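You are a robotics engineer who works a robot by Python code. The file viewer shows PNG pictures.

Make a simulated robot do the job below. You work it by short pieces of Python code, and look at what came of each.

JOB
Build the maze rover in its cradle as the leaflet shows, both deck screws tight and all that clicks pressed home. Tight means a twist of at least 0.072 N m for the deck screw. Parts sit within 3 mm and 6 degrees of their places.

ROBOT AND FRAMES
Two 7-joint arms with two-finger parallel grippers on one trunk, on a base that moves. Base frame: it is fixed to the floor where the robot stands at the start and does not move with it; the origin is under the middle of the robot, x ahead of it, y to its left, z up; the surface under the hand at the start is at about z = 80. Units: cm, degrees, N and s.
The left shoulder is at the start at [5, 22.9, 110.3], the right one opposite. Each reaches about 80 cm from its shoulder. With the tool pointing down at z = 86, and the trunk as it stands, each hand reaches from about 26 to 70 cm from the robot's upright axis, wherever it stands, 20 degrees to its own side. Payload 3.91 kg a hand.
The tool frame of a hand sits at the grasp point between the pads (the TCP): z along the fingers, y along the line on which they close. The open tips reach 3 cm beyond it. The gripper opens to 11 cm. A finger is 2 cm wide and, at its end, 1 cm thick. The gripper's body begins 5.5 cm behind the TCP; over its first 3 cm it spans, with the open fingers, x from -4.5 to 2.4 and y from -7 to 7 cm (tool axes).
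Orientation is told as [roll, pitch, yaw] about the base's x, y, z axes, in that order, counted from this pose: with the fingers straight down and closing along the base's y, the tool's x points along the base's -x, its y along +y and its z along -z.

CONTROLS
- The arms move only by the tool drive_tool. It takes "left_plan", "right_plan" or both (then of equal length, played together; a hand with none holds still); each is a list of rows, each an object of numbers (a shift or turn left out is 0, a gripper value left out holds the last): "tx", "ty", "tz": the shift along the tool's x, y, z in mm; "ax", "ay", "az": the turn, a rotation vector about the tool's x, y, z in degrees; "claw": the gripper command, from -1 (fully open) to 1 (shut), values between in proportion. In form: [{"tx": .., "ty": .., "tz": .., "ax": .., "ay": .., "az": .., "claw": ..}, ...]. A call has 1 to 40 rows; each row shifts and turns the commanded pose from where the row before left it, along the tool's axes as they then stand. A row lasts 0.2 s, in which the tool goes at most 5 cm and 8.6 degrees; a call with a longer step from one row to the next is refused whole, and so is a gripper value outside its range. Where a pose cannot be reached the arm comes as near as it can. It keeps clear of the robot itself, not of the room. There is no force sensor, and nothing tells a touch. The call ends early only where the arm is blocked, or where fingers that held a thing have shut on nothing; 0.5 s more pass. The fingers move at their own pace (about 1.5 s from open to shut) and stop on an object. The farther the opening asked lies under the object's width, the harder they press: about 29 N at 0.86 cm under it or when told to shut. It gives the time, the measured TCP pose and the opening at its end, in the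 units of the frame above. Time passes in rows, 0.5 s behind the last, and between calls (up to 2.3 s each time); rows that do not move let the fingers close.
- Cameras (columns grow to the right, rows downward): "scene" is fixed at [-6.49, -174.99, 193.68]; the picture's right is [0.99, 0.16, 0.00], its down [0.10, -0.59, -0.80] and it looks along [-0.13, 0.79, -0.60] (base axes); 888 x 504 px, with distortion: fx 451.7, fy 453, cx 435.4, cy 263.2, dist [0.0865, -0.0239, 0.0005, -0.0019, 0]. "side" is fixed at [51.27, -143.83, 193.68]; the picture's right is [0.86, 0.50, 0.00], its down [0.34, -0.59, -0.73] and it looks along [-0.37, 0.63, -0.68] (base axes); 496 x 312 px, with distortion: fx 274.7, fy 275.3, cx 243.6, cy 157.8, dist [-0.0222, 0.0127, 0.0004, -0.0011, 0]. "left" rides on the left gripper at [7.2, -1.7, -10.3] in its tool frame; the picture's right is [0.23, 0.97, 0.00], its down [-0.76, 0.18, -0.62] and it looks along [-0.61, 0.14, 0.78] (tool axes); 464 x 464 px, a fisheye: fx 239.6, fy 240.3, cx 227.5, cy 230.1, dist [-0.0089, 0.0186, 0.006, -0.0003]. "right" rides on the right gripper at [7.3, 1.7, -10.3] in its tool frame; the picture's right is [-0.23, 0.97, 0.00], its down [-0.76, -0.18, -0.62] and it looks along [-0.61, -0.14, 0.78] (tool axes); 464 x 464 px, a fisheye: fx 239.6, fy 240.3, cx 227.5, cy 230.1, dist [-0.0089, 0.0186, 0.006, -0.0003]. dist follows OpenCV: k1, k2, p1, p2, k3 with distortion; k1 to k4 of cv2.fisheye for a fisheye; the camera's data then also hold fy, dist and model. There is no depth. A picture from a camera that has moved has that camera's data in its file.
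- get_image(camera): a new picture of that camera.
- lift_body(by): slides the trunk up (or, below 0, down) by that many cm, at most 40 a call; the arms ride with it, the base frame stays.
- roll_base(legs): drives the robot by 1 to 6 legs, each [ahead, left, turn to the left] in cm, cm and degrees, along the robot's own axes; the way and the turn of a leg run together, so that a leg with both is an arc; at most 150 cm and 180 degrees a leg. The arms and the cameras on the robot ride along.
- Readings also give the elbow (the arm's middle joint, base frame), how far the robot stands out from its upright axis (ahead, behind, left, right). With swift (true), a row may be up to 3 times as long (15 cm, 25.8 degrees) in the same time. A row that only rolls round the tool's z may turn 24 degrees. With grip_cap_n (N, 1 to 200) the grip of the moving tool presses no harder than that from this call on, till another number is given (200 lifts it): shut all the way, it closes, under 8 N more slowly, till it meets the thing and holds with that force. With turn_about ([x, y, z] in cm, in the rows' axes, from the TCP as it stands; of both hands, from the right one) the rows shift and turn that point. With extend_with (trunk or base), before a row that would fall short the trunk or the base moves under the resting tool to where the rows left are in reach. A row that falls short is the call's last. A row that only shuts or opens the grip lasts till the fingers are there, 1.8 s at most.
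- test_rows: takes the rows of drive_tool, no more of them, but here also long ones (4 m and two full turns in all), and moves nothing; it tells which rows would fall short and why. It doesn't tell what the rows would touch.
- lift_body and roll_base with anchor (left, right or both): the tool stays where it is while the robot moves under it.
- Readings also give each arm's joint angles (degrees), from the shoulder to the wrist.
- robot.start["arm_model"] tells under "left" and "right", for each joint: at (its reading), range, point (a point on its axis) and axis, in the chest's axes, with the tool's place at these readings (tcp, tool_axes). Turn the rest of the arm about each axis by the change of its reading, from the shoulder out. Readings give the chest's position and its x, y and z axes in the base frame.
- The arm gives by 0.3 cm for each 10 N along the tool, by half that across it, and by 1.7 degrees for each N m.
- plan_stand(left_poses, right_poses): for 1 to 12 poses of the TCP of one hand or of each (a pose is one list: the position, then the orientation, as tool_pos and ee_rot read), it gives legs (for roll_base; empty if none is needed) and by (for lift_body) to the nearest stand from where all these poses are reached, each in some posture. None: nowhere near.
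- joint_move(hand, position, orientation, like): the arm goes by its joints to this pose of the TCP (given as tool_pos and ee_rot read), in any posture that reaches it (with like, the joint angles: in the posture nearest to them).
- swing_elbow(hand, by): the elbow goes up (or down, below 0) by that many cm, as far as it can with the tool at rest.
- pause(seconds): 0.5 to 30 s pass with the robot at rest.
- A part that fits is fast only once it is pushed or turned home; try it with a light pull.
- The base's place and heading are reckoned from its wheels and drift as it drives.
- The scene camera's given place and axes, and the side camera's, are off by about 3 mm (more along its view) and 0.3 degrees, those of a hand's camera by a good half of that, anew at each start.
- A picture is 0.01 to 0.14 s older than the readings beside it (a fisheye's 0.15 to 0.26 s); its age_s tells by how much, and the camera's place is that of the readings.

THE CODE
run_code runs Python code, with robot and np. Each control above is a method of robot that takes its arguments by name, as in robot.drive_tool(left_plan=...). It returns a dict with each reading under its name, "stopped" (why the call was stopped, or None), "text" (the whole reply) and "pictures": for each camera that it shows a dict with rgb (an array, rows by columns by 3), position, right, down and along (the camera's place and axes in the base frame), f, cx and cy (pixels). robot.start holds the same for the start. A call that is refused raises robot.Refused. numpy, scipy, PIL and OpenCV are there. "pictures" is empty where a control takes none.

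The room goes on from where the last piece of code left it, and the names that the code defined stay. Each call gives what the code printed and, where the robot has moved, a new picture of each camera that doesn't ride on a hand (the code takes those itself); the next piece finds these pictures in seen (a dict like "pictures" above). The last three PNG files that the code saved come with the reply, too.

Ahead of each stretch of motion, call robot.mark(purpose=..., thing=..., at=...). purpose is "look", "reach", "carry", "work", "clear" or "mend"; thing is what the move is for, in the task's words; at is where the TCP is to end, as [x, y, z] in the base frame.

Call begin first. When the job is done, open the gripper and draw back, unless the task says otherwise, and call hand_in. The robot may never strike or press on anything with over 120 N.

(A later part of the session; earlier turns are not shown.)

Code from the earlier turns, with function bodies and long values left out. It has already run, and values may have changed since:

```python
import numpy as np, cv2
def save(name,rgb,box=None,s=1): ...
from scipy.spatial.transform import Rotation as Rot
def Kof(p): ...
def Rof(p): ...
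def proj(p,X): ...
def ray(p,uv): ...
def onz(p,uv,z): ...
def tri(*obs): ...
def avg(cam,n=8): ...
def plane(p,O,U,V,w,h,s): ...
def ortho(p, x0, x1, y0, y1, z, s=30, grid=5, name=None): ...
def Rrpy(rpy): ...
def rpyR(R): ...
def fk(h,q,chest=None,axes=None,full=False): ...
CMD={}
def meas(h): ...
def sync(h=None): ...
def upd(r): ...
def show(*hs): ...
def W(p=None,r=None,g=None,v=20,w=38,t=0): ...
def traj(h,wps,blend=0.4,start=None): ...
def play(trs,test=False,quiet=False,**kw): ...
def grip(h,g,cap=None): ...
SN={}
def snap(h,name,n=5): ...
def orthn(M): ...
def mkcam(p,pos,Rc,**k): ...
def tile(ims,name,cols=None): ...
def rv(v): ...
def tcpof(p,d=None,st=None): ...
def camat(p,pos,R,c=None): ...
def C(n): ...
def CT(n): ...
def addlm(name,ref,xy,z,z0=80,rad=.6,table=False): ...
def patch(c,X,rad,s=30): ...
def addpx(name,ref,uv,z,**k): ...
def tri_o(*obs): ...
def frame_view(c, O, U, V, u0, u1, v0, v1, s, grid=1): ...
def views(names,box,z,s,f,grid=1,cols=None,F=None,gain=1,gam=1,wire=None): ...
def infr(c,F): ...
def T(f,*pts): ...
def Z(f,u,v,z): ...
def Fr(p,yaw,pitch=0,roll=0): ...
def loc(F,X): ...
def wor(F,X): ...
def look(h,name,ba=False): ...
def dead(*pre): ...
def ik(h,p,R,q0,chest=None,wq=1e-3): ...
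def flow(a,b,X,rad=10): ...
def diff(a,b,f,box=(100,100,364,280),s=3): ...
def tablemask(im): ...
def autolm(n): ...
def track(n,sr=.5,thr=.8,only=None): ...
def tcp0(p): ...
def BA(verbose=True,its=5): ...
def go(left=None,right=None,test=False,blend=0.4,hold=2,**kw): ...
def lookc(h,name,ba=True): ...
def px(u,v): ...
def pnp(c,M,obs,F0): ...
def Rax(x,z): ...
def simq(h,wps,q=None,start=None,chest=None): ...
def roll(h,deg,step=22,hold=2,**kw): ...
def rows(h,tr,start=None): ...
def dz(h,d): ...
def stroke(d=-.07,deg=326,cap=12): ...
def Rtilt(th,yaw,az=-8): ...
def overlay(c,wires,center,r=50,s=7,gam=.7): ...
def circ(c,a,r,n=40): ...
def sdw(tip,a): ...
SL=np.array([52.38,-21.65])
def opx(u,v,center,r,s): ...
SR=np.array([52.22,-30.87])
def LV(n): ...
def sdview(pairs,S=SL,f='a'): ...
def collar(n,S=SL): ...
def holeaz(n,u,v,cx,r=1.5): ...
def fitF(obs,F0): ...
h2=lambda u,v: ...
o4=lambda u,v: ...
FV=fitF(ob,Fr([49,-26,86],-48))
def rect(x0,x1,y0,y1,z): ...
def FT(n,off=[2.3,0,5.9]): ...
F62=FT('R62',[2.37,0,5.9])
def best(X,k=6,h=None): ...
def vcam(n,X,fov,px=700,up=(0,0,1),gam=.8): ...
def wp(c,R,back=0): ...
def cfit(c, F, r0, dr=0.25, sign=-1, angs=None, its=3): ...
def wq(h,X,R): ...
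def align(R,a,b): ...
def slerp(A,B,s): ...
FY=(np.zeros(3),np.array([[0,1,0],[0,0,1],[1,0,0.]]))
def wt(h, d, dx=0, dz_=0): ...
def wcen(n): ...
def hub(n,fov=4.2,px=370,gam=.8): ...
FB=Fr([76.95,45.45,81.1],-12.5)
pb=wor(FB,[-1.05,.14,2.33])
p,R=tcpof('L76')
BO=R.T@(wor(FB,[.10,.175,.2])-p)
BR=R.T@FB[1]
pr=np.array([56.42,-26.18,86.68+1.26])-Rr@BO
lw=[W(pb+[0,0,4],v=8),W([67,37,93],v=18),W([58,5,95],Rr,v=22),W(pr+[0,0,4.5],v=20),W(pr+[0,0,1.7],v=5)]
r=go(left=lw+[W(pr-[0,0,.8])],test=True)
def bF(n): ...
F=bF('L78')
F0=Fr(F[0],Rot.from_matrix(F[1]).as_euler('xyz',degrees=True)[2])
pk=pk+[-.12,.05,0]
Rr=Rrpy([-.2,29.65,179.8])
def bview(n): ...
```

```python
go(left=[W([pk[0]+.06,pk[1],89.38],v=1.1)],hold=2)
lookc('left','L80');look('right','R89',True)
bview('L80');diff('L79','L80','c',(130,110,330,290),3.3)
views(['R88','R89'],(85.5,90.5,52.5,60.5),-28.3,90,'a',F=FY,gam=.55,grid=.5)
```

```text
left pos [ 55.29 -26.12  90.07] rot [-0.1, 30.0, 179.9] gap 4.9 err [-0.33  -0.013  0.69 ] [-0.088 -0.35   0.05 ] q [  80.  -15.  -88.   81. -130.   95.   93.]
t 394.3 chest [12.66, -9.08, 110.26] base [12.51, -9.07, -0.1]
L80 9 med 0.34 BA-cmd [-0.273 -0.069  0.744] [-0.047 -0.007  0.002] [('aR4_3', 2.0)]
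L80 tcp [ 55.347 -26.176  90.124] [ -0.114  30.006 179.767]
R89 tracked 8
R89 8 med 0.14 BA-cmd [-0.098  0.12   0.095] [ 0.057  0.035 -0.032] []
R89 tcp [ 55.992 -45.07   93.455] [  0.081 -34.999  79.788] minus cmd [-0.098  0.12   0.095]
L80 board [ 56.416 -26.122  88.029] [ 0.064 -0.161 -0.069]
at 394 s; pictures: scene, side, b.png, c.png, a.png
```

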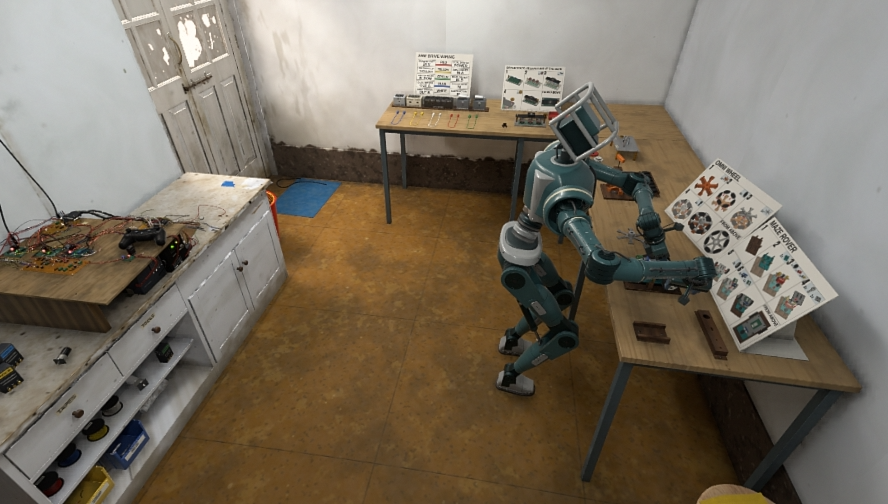

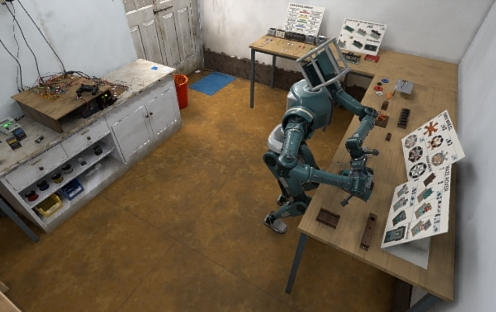

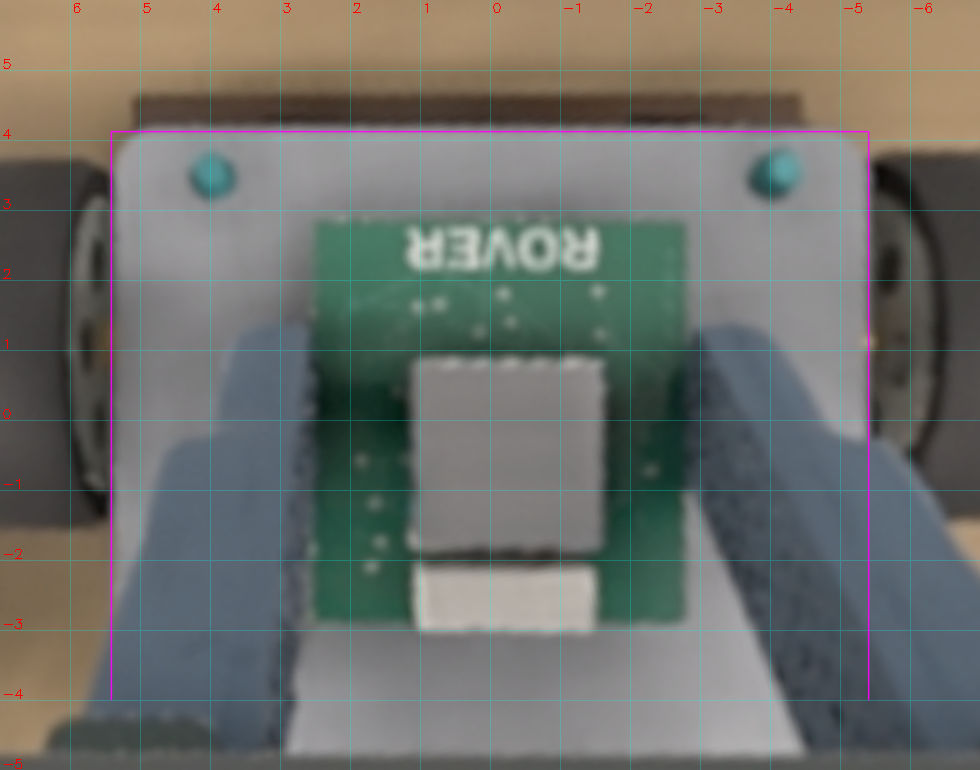

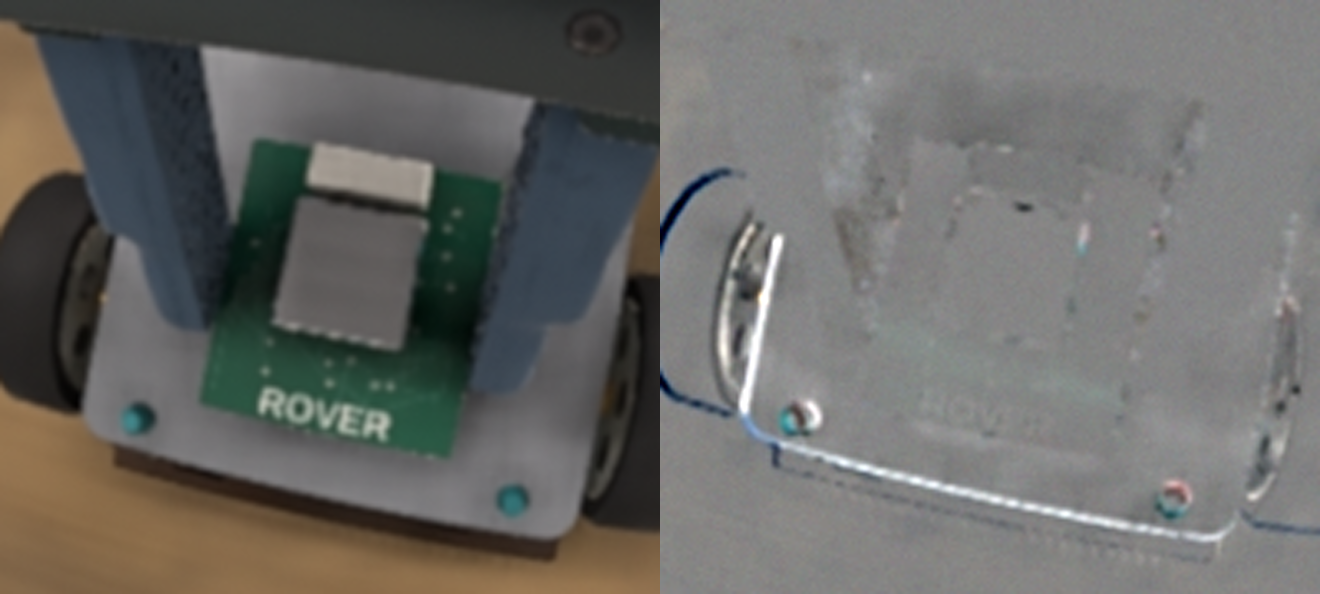

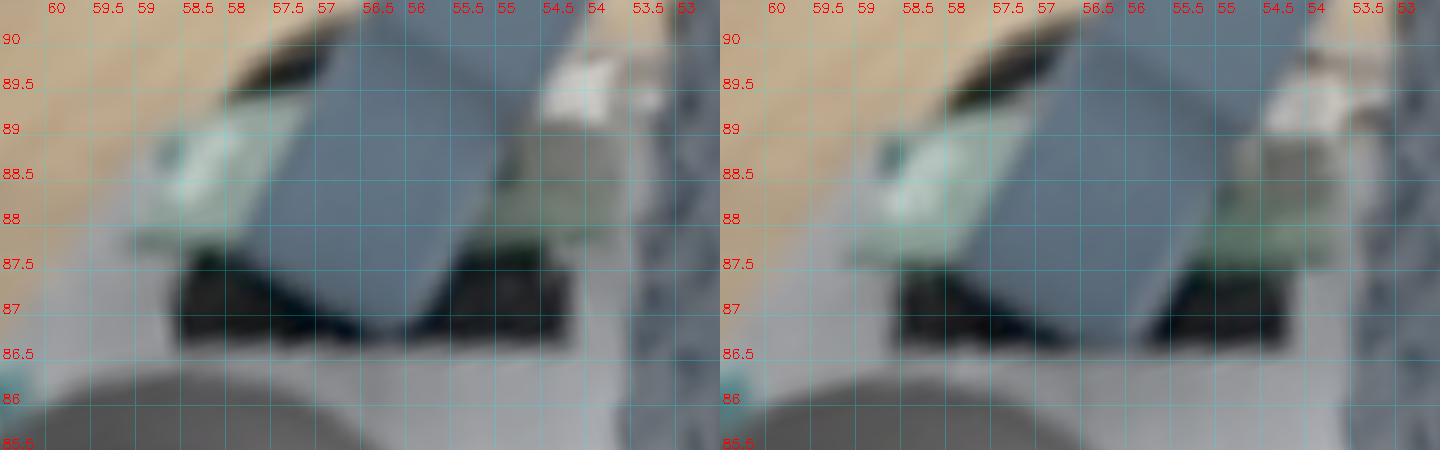

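```python
go(left=[W([pk[0],pk[1],90.58],v=1.4)],hold=3)
lookc('left','L81');look('right','R90',True)
bF('L81');diff('L80','L81','c',(100,90,360,290),2.8)
views(['R89','R90'],(82,90.5,52.5,62.5),-28.3,72,'a',F=FY,gam=.55,grid=.5)
```

```text
left pos [ 55.31 -26.15  90.4 ] rot [-0.3, 29.5, 179.8] gap 4.9 err [-0.25  -0.043 -0.18 ] [0.087 0.15  0.049] q [  81.  -15.  -88.   81. -129.   96.   93.]
t 396.4 chest [12.83, -9.15, 110.25] base [12.51, -9.08, -0.1]
L81 10 med 0.19 BA-cmd [-0.181 -0.053 -0.07 ] [-0.003 -0.018 -0.115] [('aR4_3', 3.3)]
L81 tcp [ 55.379 -26.16   90.51 ] [ -0.248  29.584 179.569]
R90 tracked 9
R90 9 med 0.19 BA-cmd [-0.     0.036  0.045] [ 0.005 -0.089 -0.008] [('aR11_0', 2.0), ('aR4_0', 1.5)]
R90 tcp [ 56.09  -45.154  93.405] [  0.188 -35.076  79.71 ] minus cmd [-0.     0.036  0.045]
L81 board [ 56.437 -26.099  88.399] [ 0.181  0.26  -0.195]
at 396 s; pictures: scene, side, c.png, a.png
```

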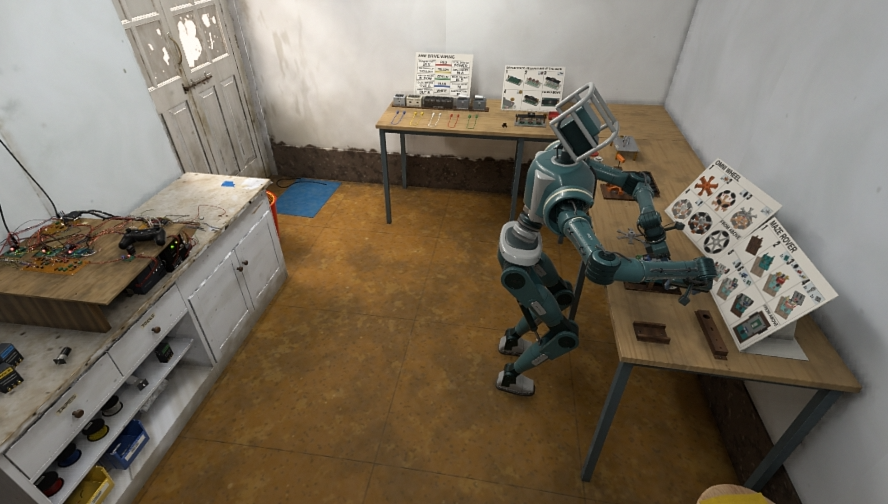

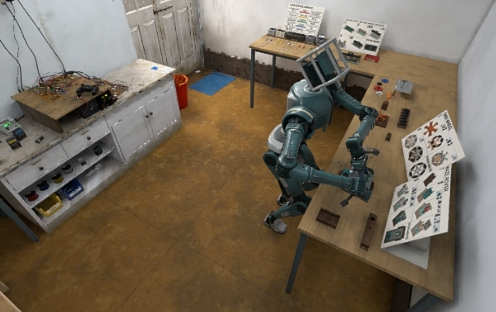

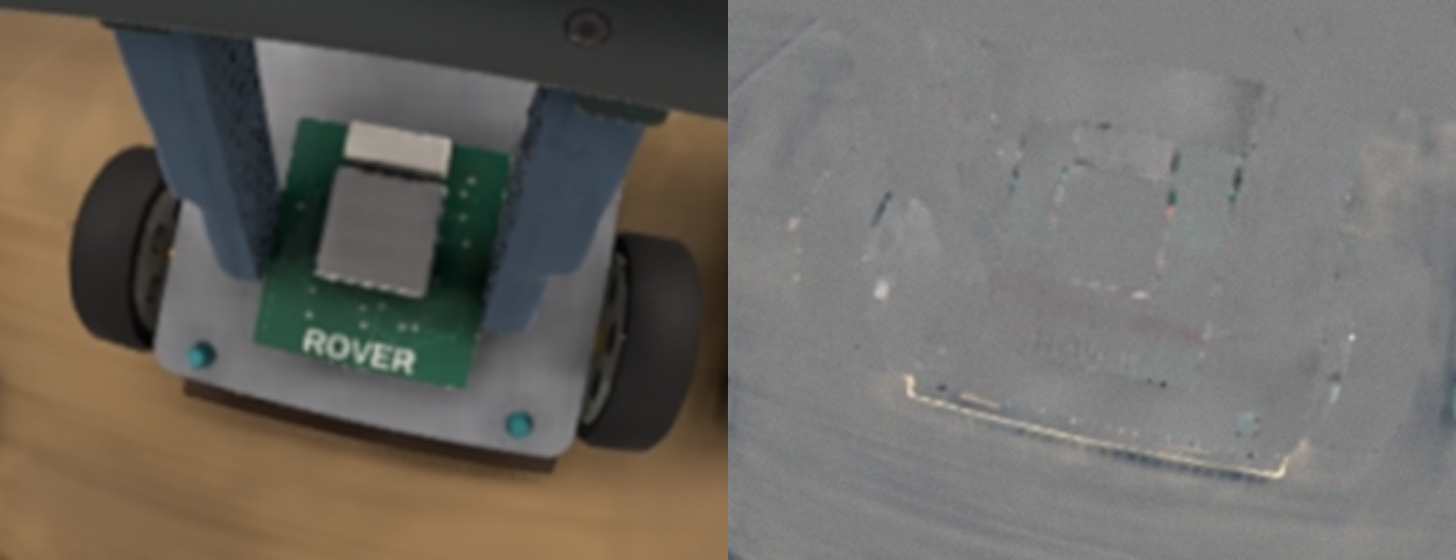

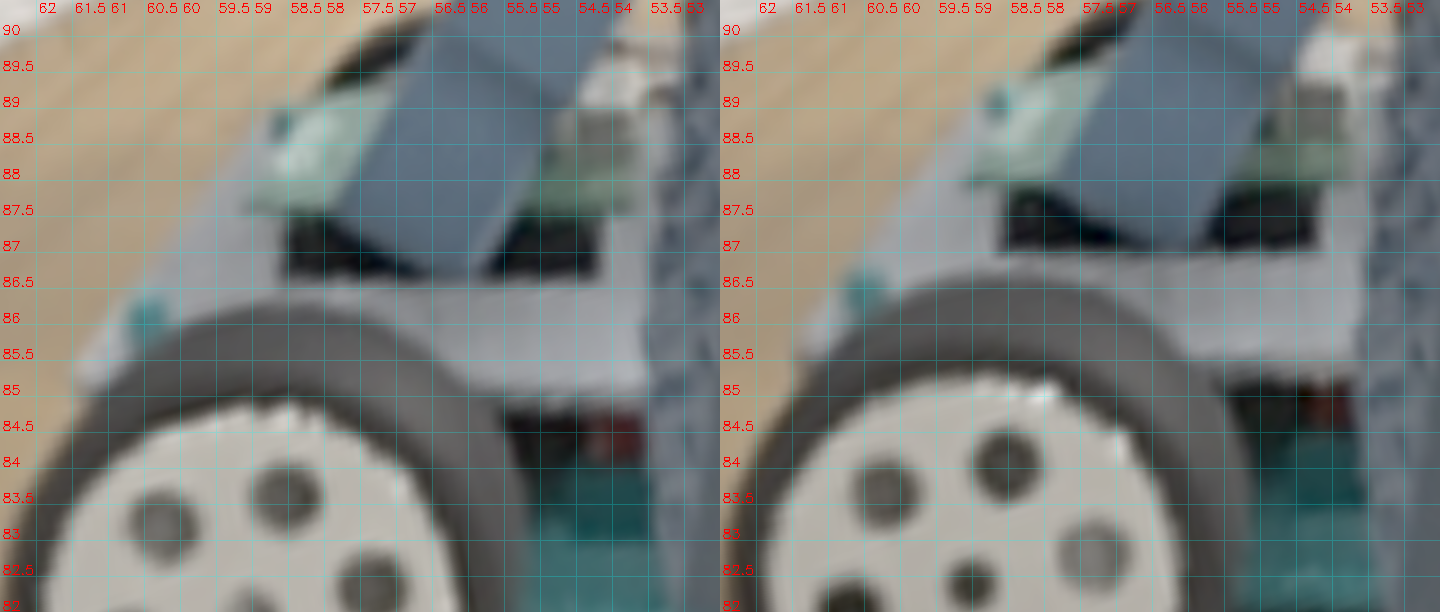

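```python
go(left=[W([pk[0]-.02,pk[1]-.06,90.07],v=1.0)],hold=1)
robot.mark(purpose='clear',thing='green board',at=[55.4,-26.2,95])
grip('left',6.3);lookc('left','L82');look('right','R91',True)
diff('L80','L82','c',(100,90,360,290),2.8)
import linecache
ks=sorted([k for k in linecache.cache if k.startswith('code') and k[4:].isdigit()],key=lambda k:int(k[4:]));print(ks[-45:])
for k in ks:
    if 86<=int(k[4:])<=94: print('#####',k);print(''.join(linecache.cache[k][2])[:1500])
```

```text
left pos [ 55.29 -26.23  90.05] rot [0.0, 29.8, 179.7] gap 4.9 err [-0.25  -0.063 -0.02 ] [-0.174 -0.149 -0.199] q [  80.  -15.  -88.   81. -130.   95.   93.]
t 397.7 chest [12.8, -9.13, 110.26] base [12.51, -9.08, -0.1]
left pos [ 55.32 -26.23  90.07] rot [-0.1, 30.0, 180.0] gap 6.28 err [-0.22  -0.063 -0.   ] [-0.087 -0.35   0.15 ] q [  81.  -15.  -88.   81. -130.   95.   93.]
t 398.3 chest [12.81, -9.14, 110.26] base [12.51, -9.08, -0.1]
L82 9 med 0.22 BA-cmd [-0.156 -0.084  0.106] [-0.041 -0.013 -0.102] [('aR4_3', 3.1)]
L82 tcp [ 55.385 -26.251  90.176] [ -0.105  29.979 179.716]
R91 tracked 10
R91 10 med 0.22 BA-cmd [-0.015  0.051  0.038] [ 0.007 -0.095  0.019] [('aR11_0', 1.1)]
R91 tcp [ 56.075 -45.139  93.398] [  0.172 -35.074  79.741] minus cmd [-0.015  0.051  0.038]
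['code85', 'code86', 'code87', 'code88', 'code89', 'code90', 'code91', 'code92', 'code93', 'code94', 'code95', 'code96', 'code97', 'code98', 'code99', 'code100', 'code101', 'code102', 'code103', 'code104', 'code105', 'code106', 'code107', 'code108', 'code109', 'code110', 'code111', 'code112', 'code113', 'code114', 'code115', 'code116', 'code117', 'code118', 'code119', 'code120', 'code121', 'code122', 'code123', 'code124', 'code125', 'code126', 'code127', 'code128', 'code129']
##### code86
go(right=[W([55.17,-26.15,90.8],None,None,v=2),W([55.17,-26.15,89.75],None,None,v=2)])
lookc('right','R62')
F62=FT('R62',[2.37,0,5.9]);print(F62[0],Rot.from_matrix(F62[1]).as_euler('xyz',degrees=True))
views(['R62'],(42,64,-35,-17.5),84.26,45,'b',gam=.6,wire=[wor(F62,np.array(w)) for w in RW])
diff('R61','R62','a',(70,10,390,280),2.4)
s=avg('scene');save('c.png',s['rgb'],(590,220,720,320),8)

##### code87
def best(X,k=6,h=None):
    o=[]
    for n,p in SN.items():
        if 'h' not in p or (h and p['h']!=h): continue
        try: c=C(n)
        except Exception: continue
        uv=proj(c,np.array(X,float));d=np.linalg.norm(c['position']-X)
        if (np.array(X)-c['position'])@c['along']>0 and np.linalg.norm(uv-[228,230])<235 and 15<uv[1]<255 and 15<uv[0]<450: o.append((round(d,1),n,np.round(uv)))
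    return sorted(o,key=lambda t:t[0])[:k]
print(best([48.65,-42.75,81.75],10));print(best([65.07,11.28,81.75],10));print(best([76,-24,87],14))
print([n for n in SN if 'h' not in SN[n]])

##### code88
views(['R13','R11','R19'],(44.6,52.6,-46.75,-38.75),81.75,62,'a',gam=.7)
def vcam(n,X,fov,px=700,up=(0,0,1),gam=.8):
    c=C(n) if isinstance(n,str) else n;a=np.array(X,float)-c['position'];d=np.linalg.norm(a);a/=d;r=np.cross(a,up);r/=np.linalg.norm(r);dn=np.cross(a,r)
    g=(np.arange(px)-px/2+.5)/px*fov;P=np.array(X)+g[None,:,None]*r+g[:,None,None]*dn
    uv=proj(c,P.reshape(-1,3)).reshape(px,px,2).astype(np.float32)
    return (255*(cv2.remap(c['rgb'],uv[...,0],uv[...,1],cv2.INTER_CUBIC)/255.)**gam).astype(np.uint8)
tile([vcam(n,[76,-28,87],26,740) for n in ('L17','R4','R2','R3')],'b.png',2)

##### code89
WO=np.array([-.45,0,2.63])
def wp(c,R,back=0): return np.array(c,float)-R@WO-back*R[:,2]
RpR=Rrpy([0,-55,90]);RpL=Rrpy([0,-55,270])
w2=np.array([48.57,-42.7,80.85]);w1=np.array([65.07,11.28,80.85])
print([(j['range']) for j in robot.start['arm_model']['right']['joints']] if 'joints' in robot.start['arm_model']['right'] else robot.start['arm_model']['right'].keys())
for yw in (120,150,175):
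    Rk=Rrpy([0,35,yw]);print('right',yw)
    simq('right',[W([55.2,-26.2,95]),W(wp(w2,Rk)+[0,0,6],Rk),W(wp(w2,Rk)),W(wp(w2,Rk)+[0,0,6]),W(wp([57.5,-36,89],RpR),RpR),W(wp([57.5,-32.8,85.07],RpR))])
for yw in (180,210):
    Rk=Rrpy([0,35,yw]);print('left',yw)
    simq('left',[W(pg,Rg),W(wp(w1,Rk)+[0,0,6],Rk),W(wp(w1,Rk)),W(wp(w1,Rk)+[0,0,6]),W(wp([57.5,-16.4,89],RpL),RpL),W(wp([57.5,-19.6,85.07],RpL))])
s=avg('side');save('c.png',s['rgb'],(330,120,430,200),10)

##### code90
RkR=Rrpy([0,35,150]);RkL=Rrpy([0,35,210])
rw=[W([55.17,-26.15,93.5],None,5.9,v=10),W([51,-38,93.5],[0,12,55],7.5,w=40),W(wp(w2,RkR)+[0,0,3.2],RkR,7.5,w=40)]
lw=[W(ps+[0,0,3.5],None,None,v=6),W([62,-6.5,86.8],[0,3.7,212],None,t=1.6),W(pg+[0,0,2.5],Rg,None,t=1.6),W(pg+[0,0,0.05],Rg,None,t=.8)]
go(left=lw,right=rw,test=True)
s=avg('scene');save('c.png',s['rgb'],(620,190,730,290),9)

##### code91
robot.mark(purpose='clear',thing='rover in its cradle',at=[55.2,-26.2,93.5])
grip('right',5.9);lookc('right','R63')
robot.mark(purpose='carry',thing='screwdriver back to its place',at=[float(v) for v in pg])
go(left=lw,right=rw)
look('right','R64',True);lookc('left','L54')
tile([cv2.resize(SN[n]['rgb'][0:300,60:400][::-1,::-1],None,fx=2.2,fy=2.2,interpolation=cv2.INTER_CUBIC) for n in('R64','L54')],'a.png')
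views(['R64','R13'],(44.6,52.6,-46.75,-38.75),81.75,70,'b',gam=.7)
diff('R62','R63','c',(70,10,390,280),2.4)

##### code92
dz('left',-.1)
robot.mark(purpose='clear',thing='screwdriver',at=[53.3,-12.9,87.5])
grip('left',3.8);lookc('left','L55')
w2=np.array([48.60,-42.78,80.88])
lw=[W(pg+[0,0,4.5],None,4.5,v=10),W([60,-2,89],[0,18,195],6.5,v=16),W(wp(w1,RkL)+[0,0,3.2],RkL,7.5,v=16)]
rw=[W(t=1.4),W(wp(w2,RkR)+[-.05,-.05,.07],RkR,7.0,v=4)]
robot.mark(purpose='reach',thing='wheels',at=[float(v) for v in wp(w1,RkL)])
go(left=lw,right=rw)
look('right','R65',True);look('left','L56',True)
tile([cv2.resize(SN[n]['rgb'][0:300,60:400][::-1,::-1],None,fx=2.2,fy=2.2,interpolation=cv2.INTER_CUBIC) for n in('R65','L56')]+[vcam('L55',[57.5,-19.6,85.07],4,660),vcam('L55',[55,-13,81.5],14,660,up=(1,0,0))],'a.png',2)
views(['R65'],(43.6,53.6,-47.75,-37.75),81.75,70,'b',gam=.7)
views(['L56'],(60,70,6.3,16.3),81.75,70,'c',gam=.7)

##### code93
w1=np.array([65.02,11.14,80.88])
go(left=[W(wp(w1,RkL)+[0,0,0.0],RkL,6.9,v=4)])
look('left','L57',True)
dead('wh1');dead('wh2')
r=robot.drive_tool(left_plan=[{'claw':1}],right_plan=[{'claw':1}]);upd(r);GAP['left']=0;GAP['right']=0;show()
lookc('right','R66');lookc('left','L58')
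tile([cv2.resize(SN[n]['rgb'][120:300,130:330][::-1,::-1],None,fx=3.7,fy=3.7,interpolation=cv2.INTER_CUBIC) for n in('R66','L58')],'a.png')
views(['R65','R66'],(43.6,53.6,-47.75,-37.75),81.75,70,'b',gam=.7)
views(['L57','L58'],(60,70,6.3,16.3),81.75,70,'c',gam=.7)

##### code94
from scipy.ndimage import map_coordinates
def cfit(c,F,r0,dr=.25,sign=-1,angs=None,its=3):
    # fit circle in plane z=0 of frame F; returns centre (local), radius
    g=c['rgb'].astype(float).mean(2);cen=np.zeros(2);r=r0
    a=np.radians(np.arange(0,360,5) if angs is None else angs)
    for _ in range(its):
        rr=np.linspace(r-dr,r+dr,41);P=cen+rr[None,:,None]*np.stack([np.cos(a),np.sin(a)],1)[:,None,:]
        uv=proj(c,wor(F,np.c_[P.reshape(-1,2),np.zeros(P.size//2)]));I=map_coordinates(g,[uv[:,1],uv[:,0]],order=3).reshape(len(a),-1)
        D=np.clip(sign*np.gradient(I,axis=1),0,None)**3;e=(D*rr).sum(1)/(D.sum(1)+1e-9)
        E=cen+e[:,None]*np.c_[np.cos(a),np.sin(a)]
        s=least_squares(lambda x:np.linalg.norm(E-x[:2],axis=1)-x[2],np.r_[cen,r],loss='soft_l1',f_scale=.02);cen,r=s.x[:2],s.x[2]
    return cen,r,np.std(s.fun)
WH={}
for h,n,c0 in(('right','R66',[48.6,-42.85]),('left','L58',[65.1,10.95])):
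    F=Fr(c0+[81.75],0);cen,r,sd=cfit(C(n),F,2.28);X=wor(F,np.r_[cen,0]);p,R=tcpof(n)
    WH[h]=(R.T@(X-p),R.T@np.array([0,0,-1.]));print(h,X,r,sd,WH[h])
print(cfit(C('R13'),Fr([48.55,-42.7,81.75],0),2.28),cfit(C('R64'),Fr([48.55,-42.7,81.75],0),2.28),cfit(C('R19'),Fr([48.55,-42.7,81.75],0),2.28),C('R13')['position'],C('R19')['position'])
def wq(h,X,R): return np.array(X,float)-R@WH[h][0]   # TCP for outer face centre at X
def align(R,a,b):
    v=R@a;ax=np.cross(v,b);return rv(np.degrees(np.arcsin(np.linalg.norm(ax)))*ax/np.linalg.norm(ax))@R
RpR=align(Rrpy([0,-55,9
at 398 s; pictures: scene, side, c.png
```

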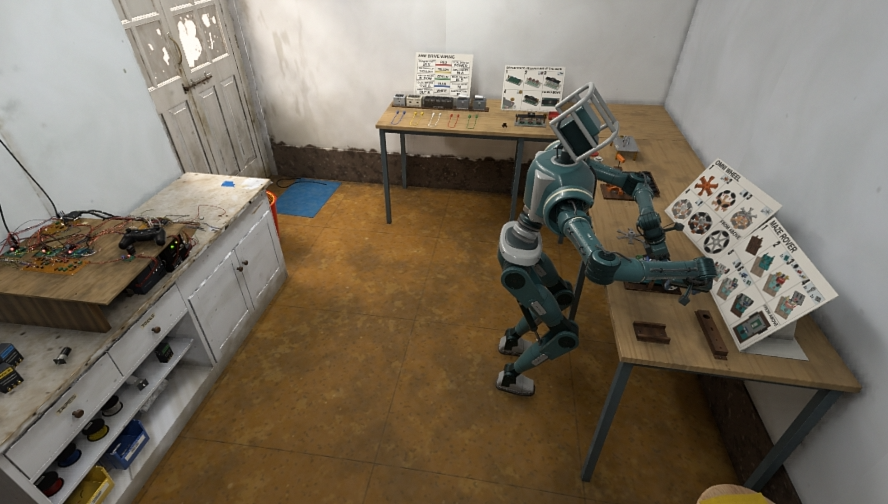

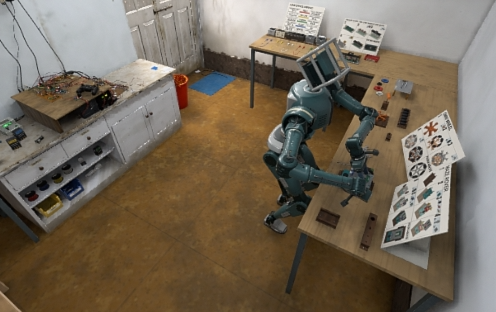

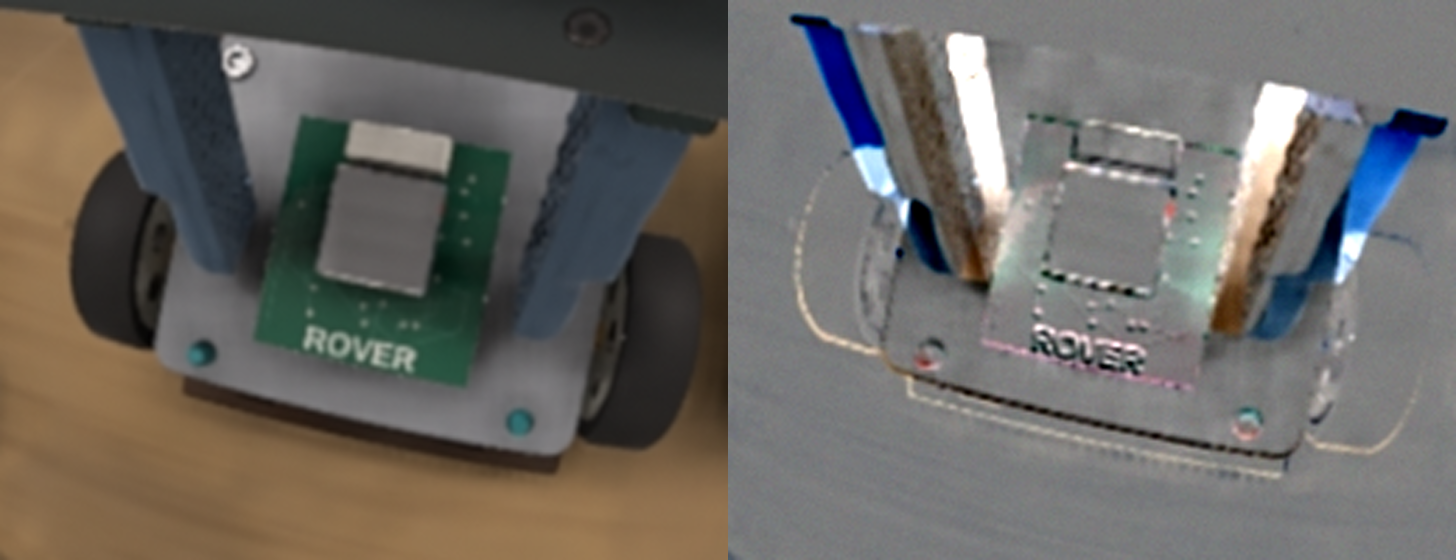

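```python
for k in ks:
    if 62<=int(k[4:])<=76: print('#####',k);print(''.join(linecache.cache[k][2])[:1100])
for n in ['R%d'%i for i in range(36,57)]+['L%d'%i for i in range(36,51)]:
    if n in SN: p,R=tcpof(n);print(n,np.round(p,2),np.round(rpyR(R),1),SN[n]['gap'],np.round(SN[n]['q'][6]))
```

```text
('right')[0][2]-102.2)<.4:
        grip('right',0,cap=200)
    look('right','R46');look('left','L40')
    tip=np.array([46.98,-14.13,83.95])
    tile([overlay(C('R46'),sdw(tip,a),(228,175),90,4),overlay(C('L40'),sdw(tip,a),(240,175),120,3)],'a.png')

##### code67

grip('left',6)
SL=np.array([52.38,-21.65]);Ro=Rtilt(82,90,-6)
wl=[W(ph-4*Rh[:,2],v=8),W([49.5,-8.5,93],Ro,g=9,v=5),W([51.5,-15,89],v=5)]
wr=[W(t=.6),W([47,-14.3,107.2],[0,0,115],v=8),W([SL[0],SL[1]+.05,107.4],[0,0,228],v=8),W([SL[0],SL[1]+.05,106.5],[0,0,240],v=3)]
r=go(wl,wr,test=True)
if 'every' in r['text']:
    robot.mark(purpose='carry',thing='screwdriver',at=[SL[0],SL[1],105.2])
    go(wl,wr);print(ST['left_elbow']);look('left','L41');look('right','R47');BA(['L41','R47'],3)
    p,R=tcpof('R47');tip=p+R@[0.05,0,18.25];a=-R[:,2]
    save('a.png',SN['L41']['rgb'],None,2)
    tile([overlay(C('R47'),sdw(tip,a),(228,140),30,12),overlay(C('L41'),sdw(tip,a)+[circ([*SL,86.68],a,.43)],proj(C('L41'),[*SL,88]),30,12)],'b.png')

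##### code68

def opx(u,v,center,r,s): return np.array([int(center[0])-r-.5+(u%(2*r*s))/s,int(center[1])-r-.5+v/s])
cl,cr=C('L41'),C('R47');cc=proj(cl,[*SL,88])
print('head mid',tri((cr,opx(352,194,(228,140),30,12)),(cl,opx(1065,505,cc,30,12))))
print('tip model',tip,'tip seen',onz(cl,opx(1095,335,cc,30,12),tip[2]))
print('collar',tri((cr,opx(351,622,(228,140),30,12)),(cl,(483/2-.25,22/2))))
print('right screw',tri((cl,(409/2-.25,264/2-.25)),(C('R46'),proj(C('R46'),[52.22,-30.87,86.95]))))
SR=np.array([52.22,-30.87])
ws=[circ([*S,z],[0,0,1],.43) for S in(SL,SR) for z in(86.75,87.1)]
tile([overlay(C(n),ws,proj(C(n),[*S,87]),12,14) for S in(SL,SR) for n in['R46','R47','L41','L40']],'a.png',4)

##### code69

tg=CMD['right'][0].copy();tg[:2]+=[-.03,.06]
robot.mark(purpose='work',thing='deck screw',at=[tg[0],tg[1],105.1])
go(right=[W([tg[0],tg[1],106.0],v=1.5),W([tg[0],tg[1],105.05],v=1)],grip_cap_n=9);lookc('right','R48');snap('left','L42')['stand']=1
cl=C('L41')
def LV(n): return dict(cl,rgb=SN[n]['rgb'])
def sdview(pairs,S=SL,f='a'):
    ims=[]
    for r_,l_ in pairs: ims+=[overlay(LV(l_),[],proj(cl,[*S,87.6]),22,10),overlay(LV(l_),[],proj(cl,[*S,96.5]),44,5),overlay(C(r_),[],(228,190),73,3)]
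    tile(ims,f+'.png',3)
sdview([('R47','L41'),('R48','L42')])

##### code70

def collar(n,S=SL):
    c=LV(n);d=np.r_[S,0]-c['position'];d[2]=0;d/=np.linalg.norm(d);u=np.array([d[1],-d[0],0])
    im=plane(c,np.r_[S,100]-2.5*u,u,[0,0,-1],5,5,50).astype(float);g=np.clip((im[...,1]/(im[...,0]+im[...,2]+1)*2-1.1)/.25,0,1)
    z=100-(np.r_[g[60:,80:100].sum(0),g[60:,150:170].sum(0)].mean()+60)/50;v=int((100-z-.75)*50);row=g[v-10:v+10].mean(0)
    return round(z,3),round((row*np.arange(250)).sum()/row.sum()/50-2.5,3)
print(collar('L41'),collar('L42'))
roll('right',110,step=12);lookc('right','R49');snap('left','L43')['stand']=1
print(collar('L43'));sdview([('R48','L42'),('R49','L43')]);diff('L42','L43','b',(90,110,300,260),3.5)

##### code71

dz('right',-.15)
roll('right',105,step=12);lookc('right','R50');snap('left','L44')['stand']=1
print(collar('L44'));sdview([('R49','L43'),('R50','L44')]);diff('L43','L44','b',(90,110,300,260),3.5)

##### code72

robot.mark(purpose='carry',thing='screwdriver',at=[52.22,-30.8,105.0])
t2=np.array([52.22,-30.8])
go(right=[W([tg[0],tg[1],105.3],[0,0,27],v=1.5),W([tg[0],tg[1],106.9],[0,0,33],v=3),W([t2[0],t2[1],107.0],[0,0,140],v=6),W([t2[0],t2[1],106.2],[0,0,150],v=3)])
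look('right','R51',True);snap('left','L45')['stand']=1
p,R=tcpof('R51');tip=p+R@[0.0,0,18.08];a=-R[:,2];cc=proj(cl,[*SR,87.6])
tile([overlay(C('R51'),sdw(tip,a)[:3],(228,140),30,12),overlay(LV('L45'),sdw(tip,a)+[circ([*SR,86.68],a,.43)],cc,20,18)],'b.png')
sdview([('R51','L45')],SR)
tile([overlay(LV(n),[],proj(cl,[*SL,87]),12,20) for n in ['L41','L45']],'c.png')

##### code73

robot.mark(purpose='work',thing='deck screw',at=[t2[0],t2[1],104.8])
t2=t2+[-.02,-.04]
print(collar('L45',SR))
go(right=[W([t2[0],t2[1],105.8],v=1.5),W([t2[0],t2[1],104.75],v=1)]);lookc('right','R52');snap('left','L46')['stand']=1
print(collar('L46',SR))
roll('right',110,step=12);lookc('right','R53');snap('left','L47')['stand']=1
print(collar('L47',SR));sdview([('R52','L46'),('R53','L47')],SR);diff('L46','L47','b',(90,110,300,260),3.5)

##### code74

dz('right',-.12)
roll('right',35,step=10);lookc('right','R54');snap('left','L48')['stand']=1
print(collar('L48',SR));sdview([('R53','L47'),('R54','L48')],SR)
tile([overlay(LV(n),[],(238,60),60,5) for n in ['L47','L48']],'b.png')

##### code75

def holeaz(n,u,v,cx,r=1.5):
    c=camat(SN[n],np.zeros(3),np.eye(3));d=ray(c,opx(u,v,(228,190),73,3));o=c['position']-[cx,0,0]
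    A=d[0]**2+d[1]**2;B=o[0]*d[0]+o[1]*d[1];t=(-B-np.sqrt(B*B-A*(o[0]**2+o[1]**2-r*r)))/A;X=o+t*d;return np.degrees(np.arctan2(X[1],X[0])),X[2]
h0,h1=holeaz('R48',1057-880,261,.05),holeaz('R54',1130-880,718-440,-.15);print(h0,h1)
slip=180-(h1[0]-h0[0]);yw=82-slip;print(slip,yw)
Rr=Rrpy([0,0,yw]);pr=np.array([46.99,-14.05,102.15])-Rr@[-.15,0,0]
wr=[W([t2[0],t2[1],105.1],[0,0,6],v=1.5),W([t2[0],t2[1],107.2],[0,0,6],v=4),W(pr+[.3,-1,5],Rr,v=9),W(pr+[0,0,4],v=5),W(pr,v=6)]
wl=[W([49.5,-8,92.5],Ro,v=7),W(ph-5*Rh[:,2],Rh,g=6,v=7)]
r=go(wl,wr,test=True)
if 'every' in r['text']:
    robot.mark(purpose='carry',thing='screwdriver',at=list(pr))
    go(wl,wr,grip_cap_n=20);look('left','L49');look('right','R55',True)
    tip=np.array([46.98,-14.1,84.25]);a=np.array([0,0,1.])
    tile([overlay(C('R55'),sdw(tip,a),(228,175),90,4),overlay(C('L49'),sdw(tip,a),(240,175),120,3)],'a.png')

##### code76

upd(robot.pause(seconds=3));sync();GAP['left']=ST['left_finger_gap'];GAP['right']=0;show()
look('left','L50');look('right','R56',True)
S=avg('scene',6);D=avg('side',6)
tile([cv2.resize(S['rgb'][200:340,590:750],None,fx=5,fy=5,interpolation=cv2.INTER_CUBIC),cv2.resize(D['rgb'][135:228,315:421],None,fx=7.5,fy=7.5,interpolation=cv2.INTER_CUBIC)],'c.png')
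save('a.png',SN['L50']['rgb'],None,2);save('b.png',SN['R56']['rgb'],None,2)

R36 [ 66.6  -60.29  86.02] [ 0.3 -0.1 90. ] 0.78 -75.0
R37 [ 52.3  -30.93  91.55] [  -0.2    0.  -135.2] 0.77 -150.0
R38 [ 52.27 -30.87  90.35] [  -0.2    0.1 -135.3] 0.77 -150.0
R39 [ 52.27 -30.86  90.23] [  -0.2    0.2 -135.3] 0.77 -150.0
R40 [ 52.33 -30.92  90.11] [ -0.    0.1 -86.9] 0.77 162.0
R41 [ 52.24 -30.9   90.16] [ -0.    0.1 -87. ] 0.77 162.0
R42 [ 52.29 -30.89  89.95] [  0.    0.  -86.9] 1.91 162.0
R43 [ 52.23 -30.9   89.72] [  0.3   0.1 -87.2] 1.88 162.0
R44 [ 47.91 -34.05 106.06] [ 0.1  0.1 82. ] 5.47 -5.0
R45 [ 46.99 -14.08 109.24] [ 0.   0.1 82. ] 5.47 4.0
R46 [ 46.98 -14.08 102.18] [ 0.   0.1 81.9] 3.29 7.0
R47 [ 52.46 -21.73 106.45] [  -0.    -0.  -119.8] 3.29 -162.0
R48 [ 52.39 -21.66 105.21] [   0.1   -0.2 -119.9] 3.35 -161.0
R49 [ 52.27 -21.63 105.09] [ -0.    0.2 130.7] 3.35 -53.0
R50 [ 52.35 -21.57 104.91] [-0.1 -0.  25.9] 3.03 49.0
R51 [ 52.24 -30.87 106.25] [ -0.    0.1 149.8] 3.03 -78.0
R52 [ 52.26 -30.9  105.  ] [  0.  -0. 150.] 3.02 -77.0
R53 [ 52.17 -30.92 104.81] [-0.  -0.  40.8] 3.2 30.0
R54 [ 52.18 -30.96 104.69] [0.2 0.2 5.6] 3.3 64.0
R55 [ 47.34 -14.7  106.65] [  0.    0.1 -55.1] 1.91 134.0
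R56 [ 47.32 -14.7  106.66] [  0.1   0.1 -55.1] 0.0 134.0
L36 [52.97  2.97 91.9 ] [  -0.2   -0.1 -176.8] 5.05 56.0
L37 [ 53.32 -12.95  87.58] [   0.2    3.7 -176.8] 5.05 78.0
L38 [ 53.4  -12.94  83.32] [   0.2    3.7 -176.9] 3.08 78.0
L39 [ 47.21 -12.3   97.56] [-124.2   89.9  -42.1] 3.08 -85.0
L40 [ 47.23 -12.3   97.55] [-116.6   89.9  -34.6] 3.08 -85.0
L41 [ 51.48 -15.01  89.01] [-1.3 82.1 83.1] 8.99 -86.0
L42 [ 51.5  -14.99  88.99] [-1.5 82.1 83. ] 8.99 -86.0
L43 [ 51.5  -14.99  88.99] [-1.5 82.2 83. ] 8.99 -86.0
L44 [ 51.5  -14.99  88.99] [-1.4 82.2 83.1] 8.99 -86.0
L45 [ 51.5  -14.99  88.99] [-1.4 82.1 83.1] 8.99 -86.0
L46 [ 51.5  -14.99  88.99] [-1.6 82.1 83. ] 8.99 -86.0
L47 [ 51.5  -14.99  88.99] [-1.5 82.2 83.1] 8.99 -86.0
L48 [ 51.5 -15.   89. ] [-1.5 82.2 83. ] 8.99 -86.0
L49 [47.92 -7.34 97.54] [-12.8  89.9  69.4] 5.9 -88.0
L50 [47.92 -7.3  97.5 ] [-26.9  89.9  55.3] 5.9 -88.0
at 398 s; pictures: none, as the robot has not moved
```

```python
ims=[]
for sy in(4.61,-4.61):
    for n in['R58','R59','R60','R61','R62','R63']:
        F=FV if n=='R58' else FT(n,[2.37,0,5.9]) if n!='R63' else F62
        c=C(n);X=wor(F,[-.555,sy+(.08 if n=='R58' else 0),3.08]);ims.append(plane(c,X+F[1]@np.array([.7,.7,0]),-F[1][:,1],-F[1][:,0],1.4,1.4,175))
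tile(ims,'a.png',6)
tile([overlay(C(n),[],(228,190),73,2) for n in['R48','R49','R50','R51','R52','R53','R54']]+[overlay(LV(n),[],proj(C('L41'),[*(SL if n<'L45' else SR),87.6]),14,10) if False else overlay(dict(C('L41'),rgb=SN[n]['rgb']),[],proj(C('L41'),[*(SL if n<'L45' else SR),87.6]),14,10) for n in['L42','L43','L44','L45','L46','L47','L48']],'b.png',7)
tile([vcam('R67',[52.35,-30.83,86.9],2.5,500),vcam('L59',[52.35,-21.61,86.9],2.5,500),vcam('L82',[52.4,-30.8,86.9],1.6,500,up=(1,0,0))],'c.png')
```

```text
at 398 s; pictures: a.png, c.png
```

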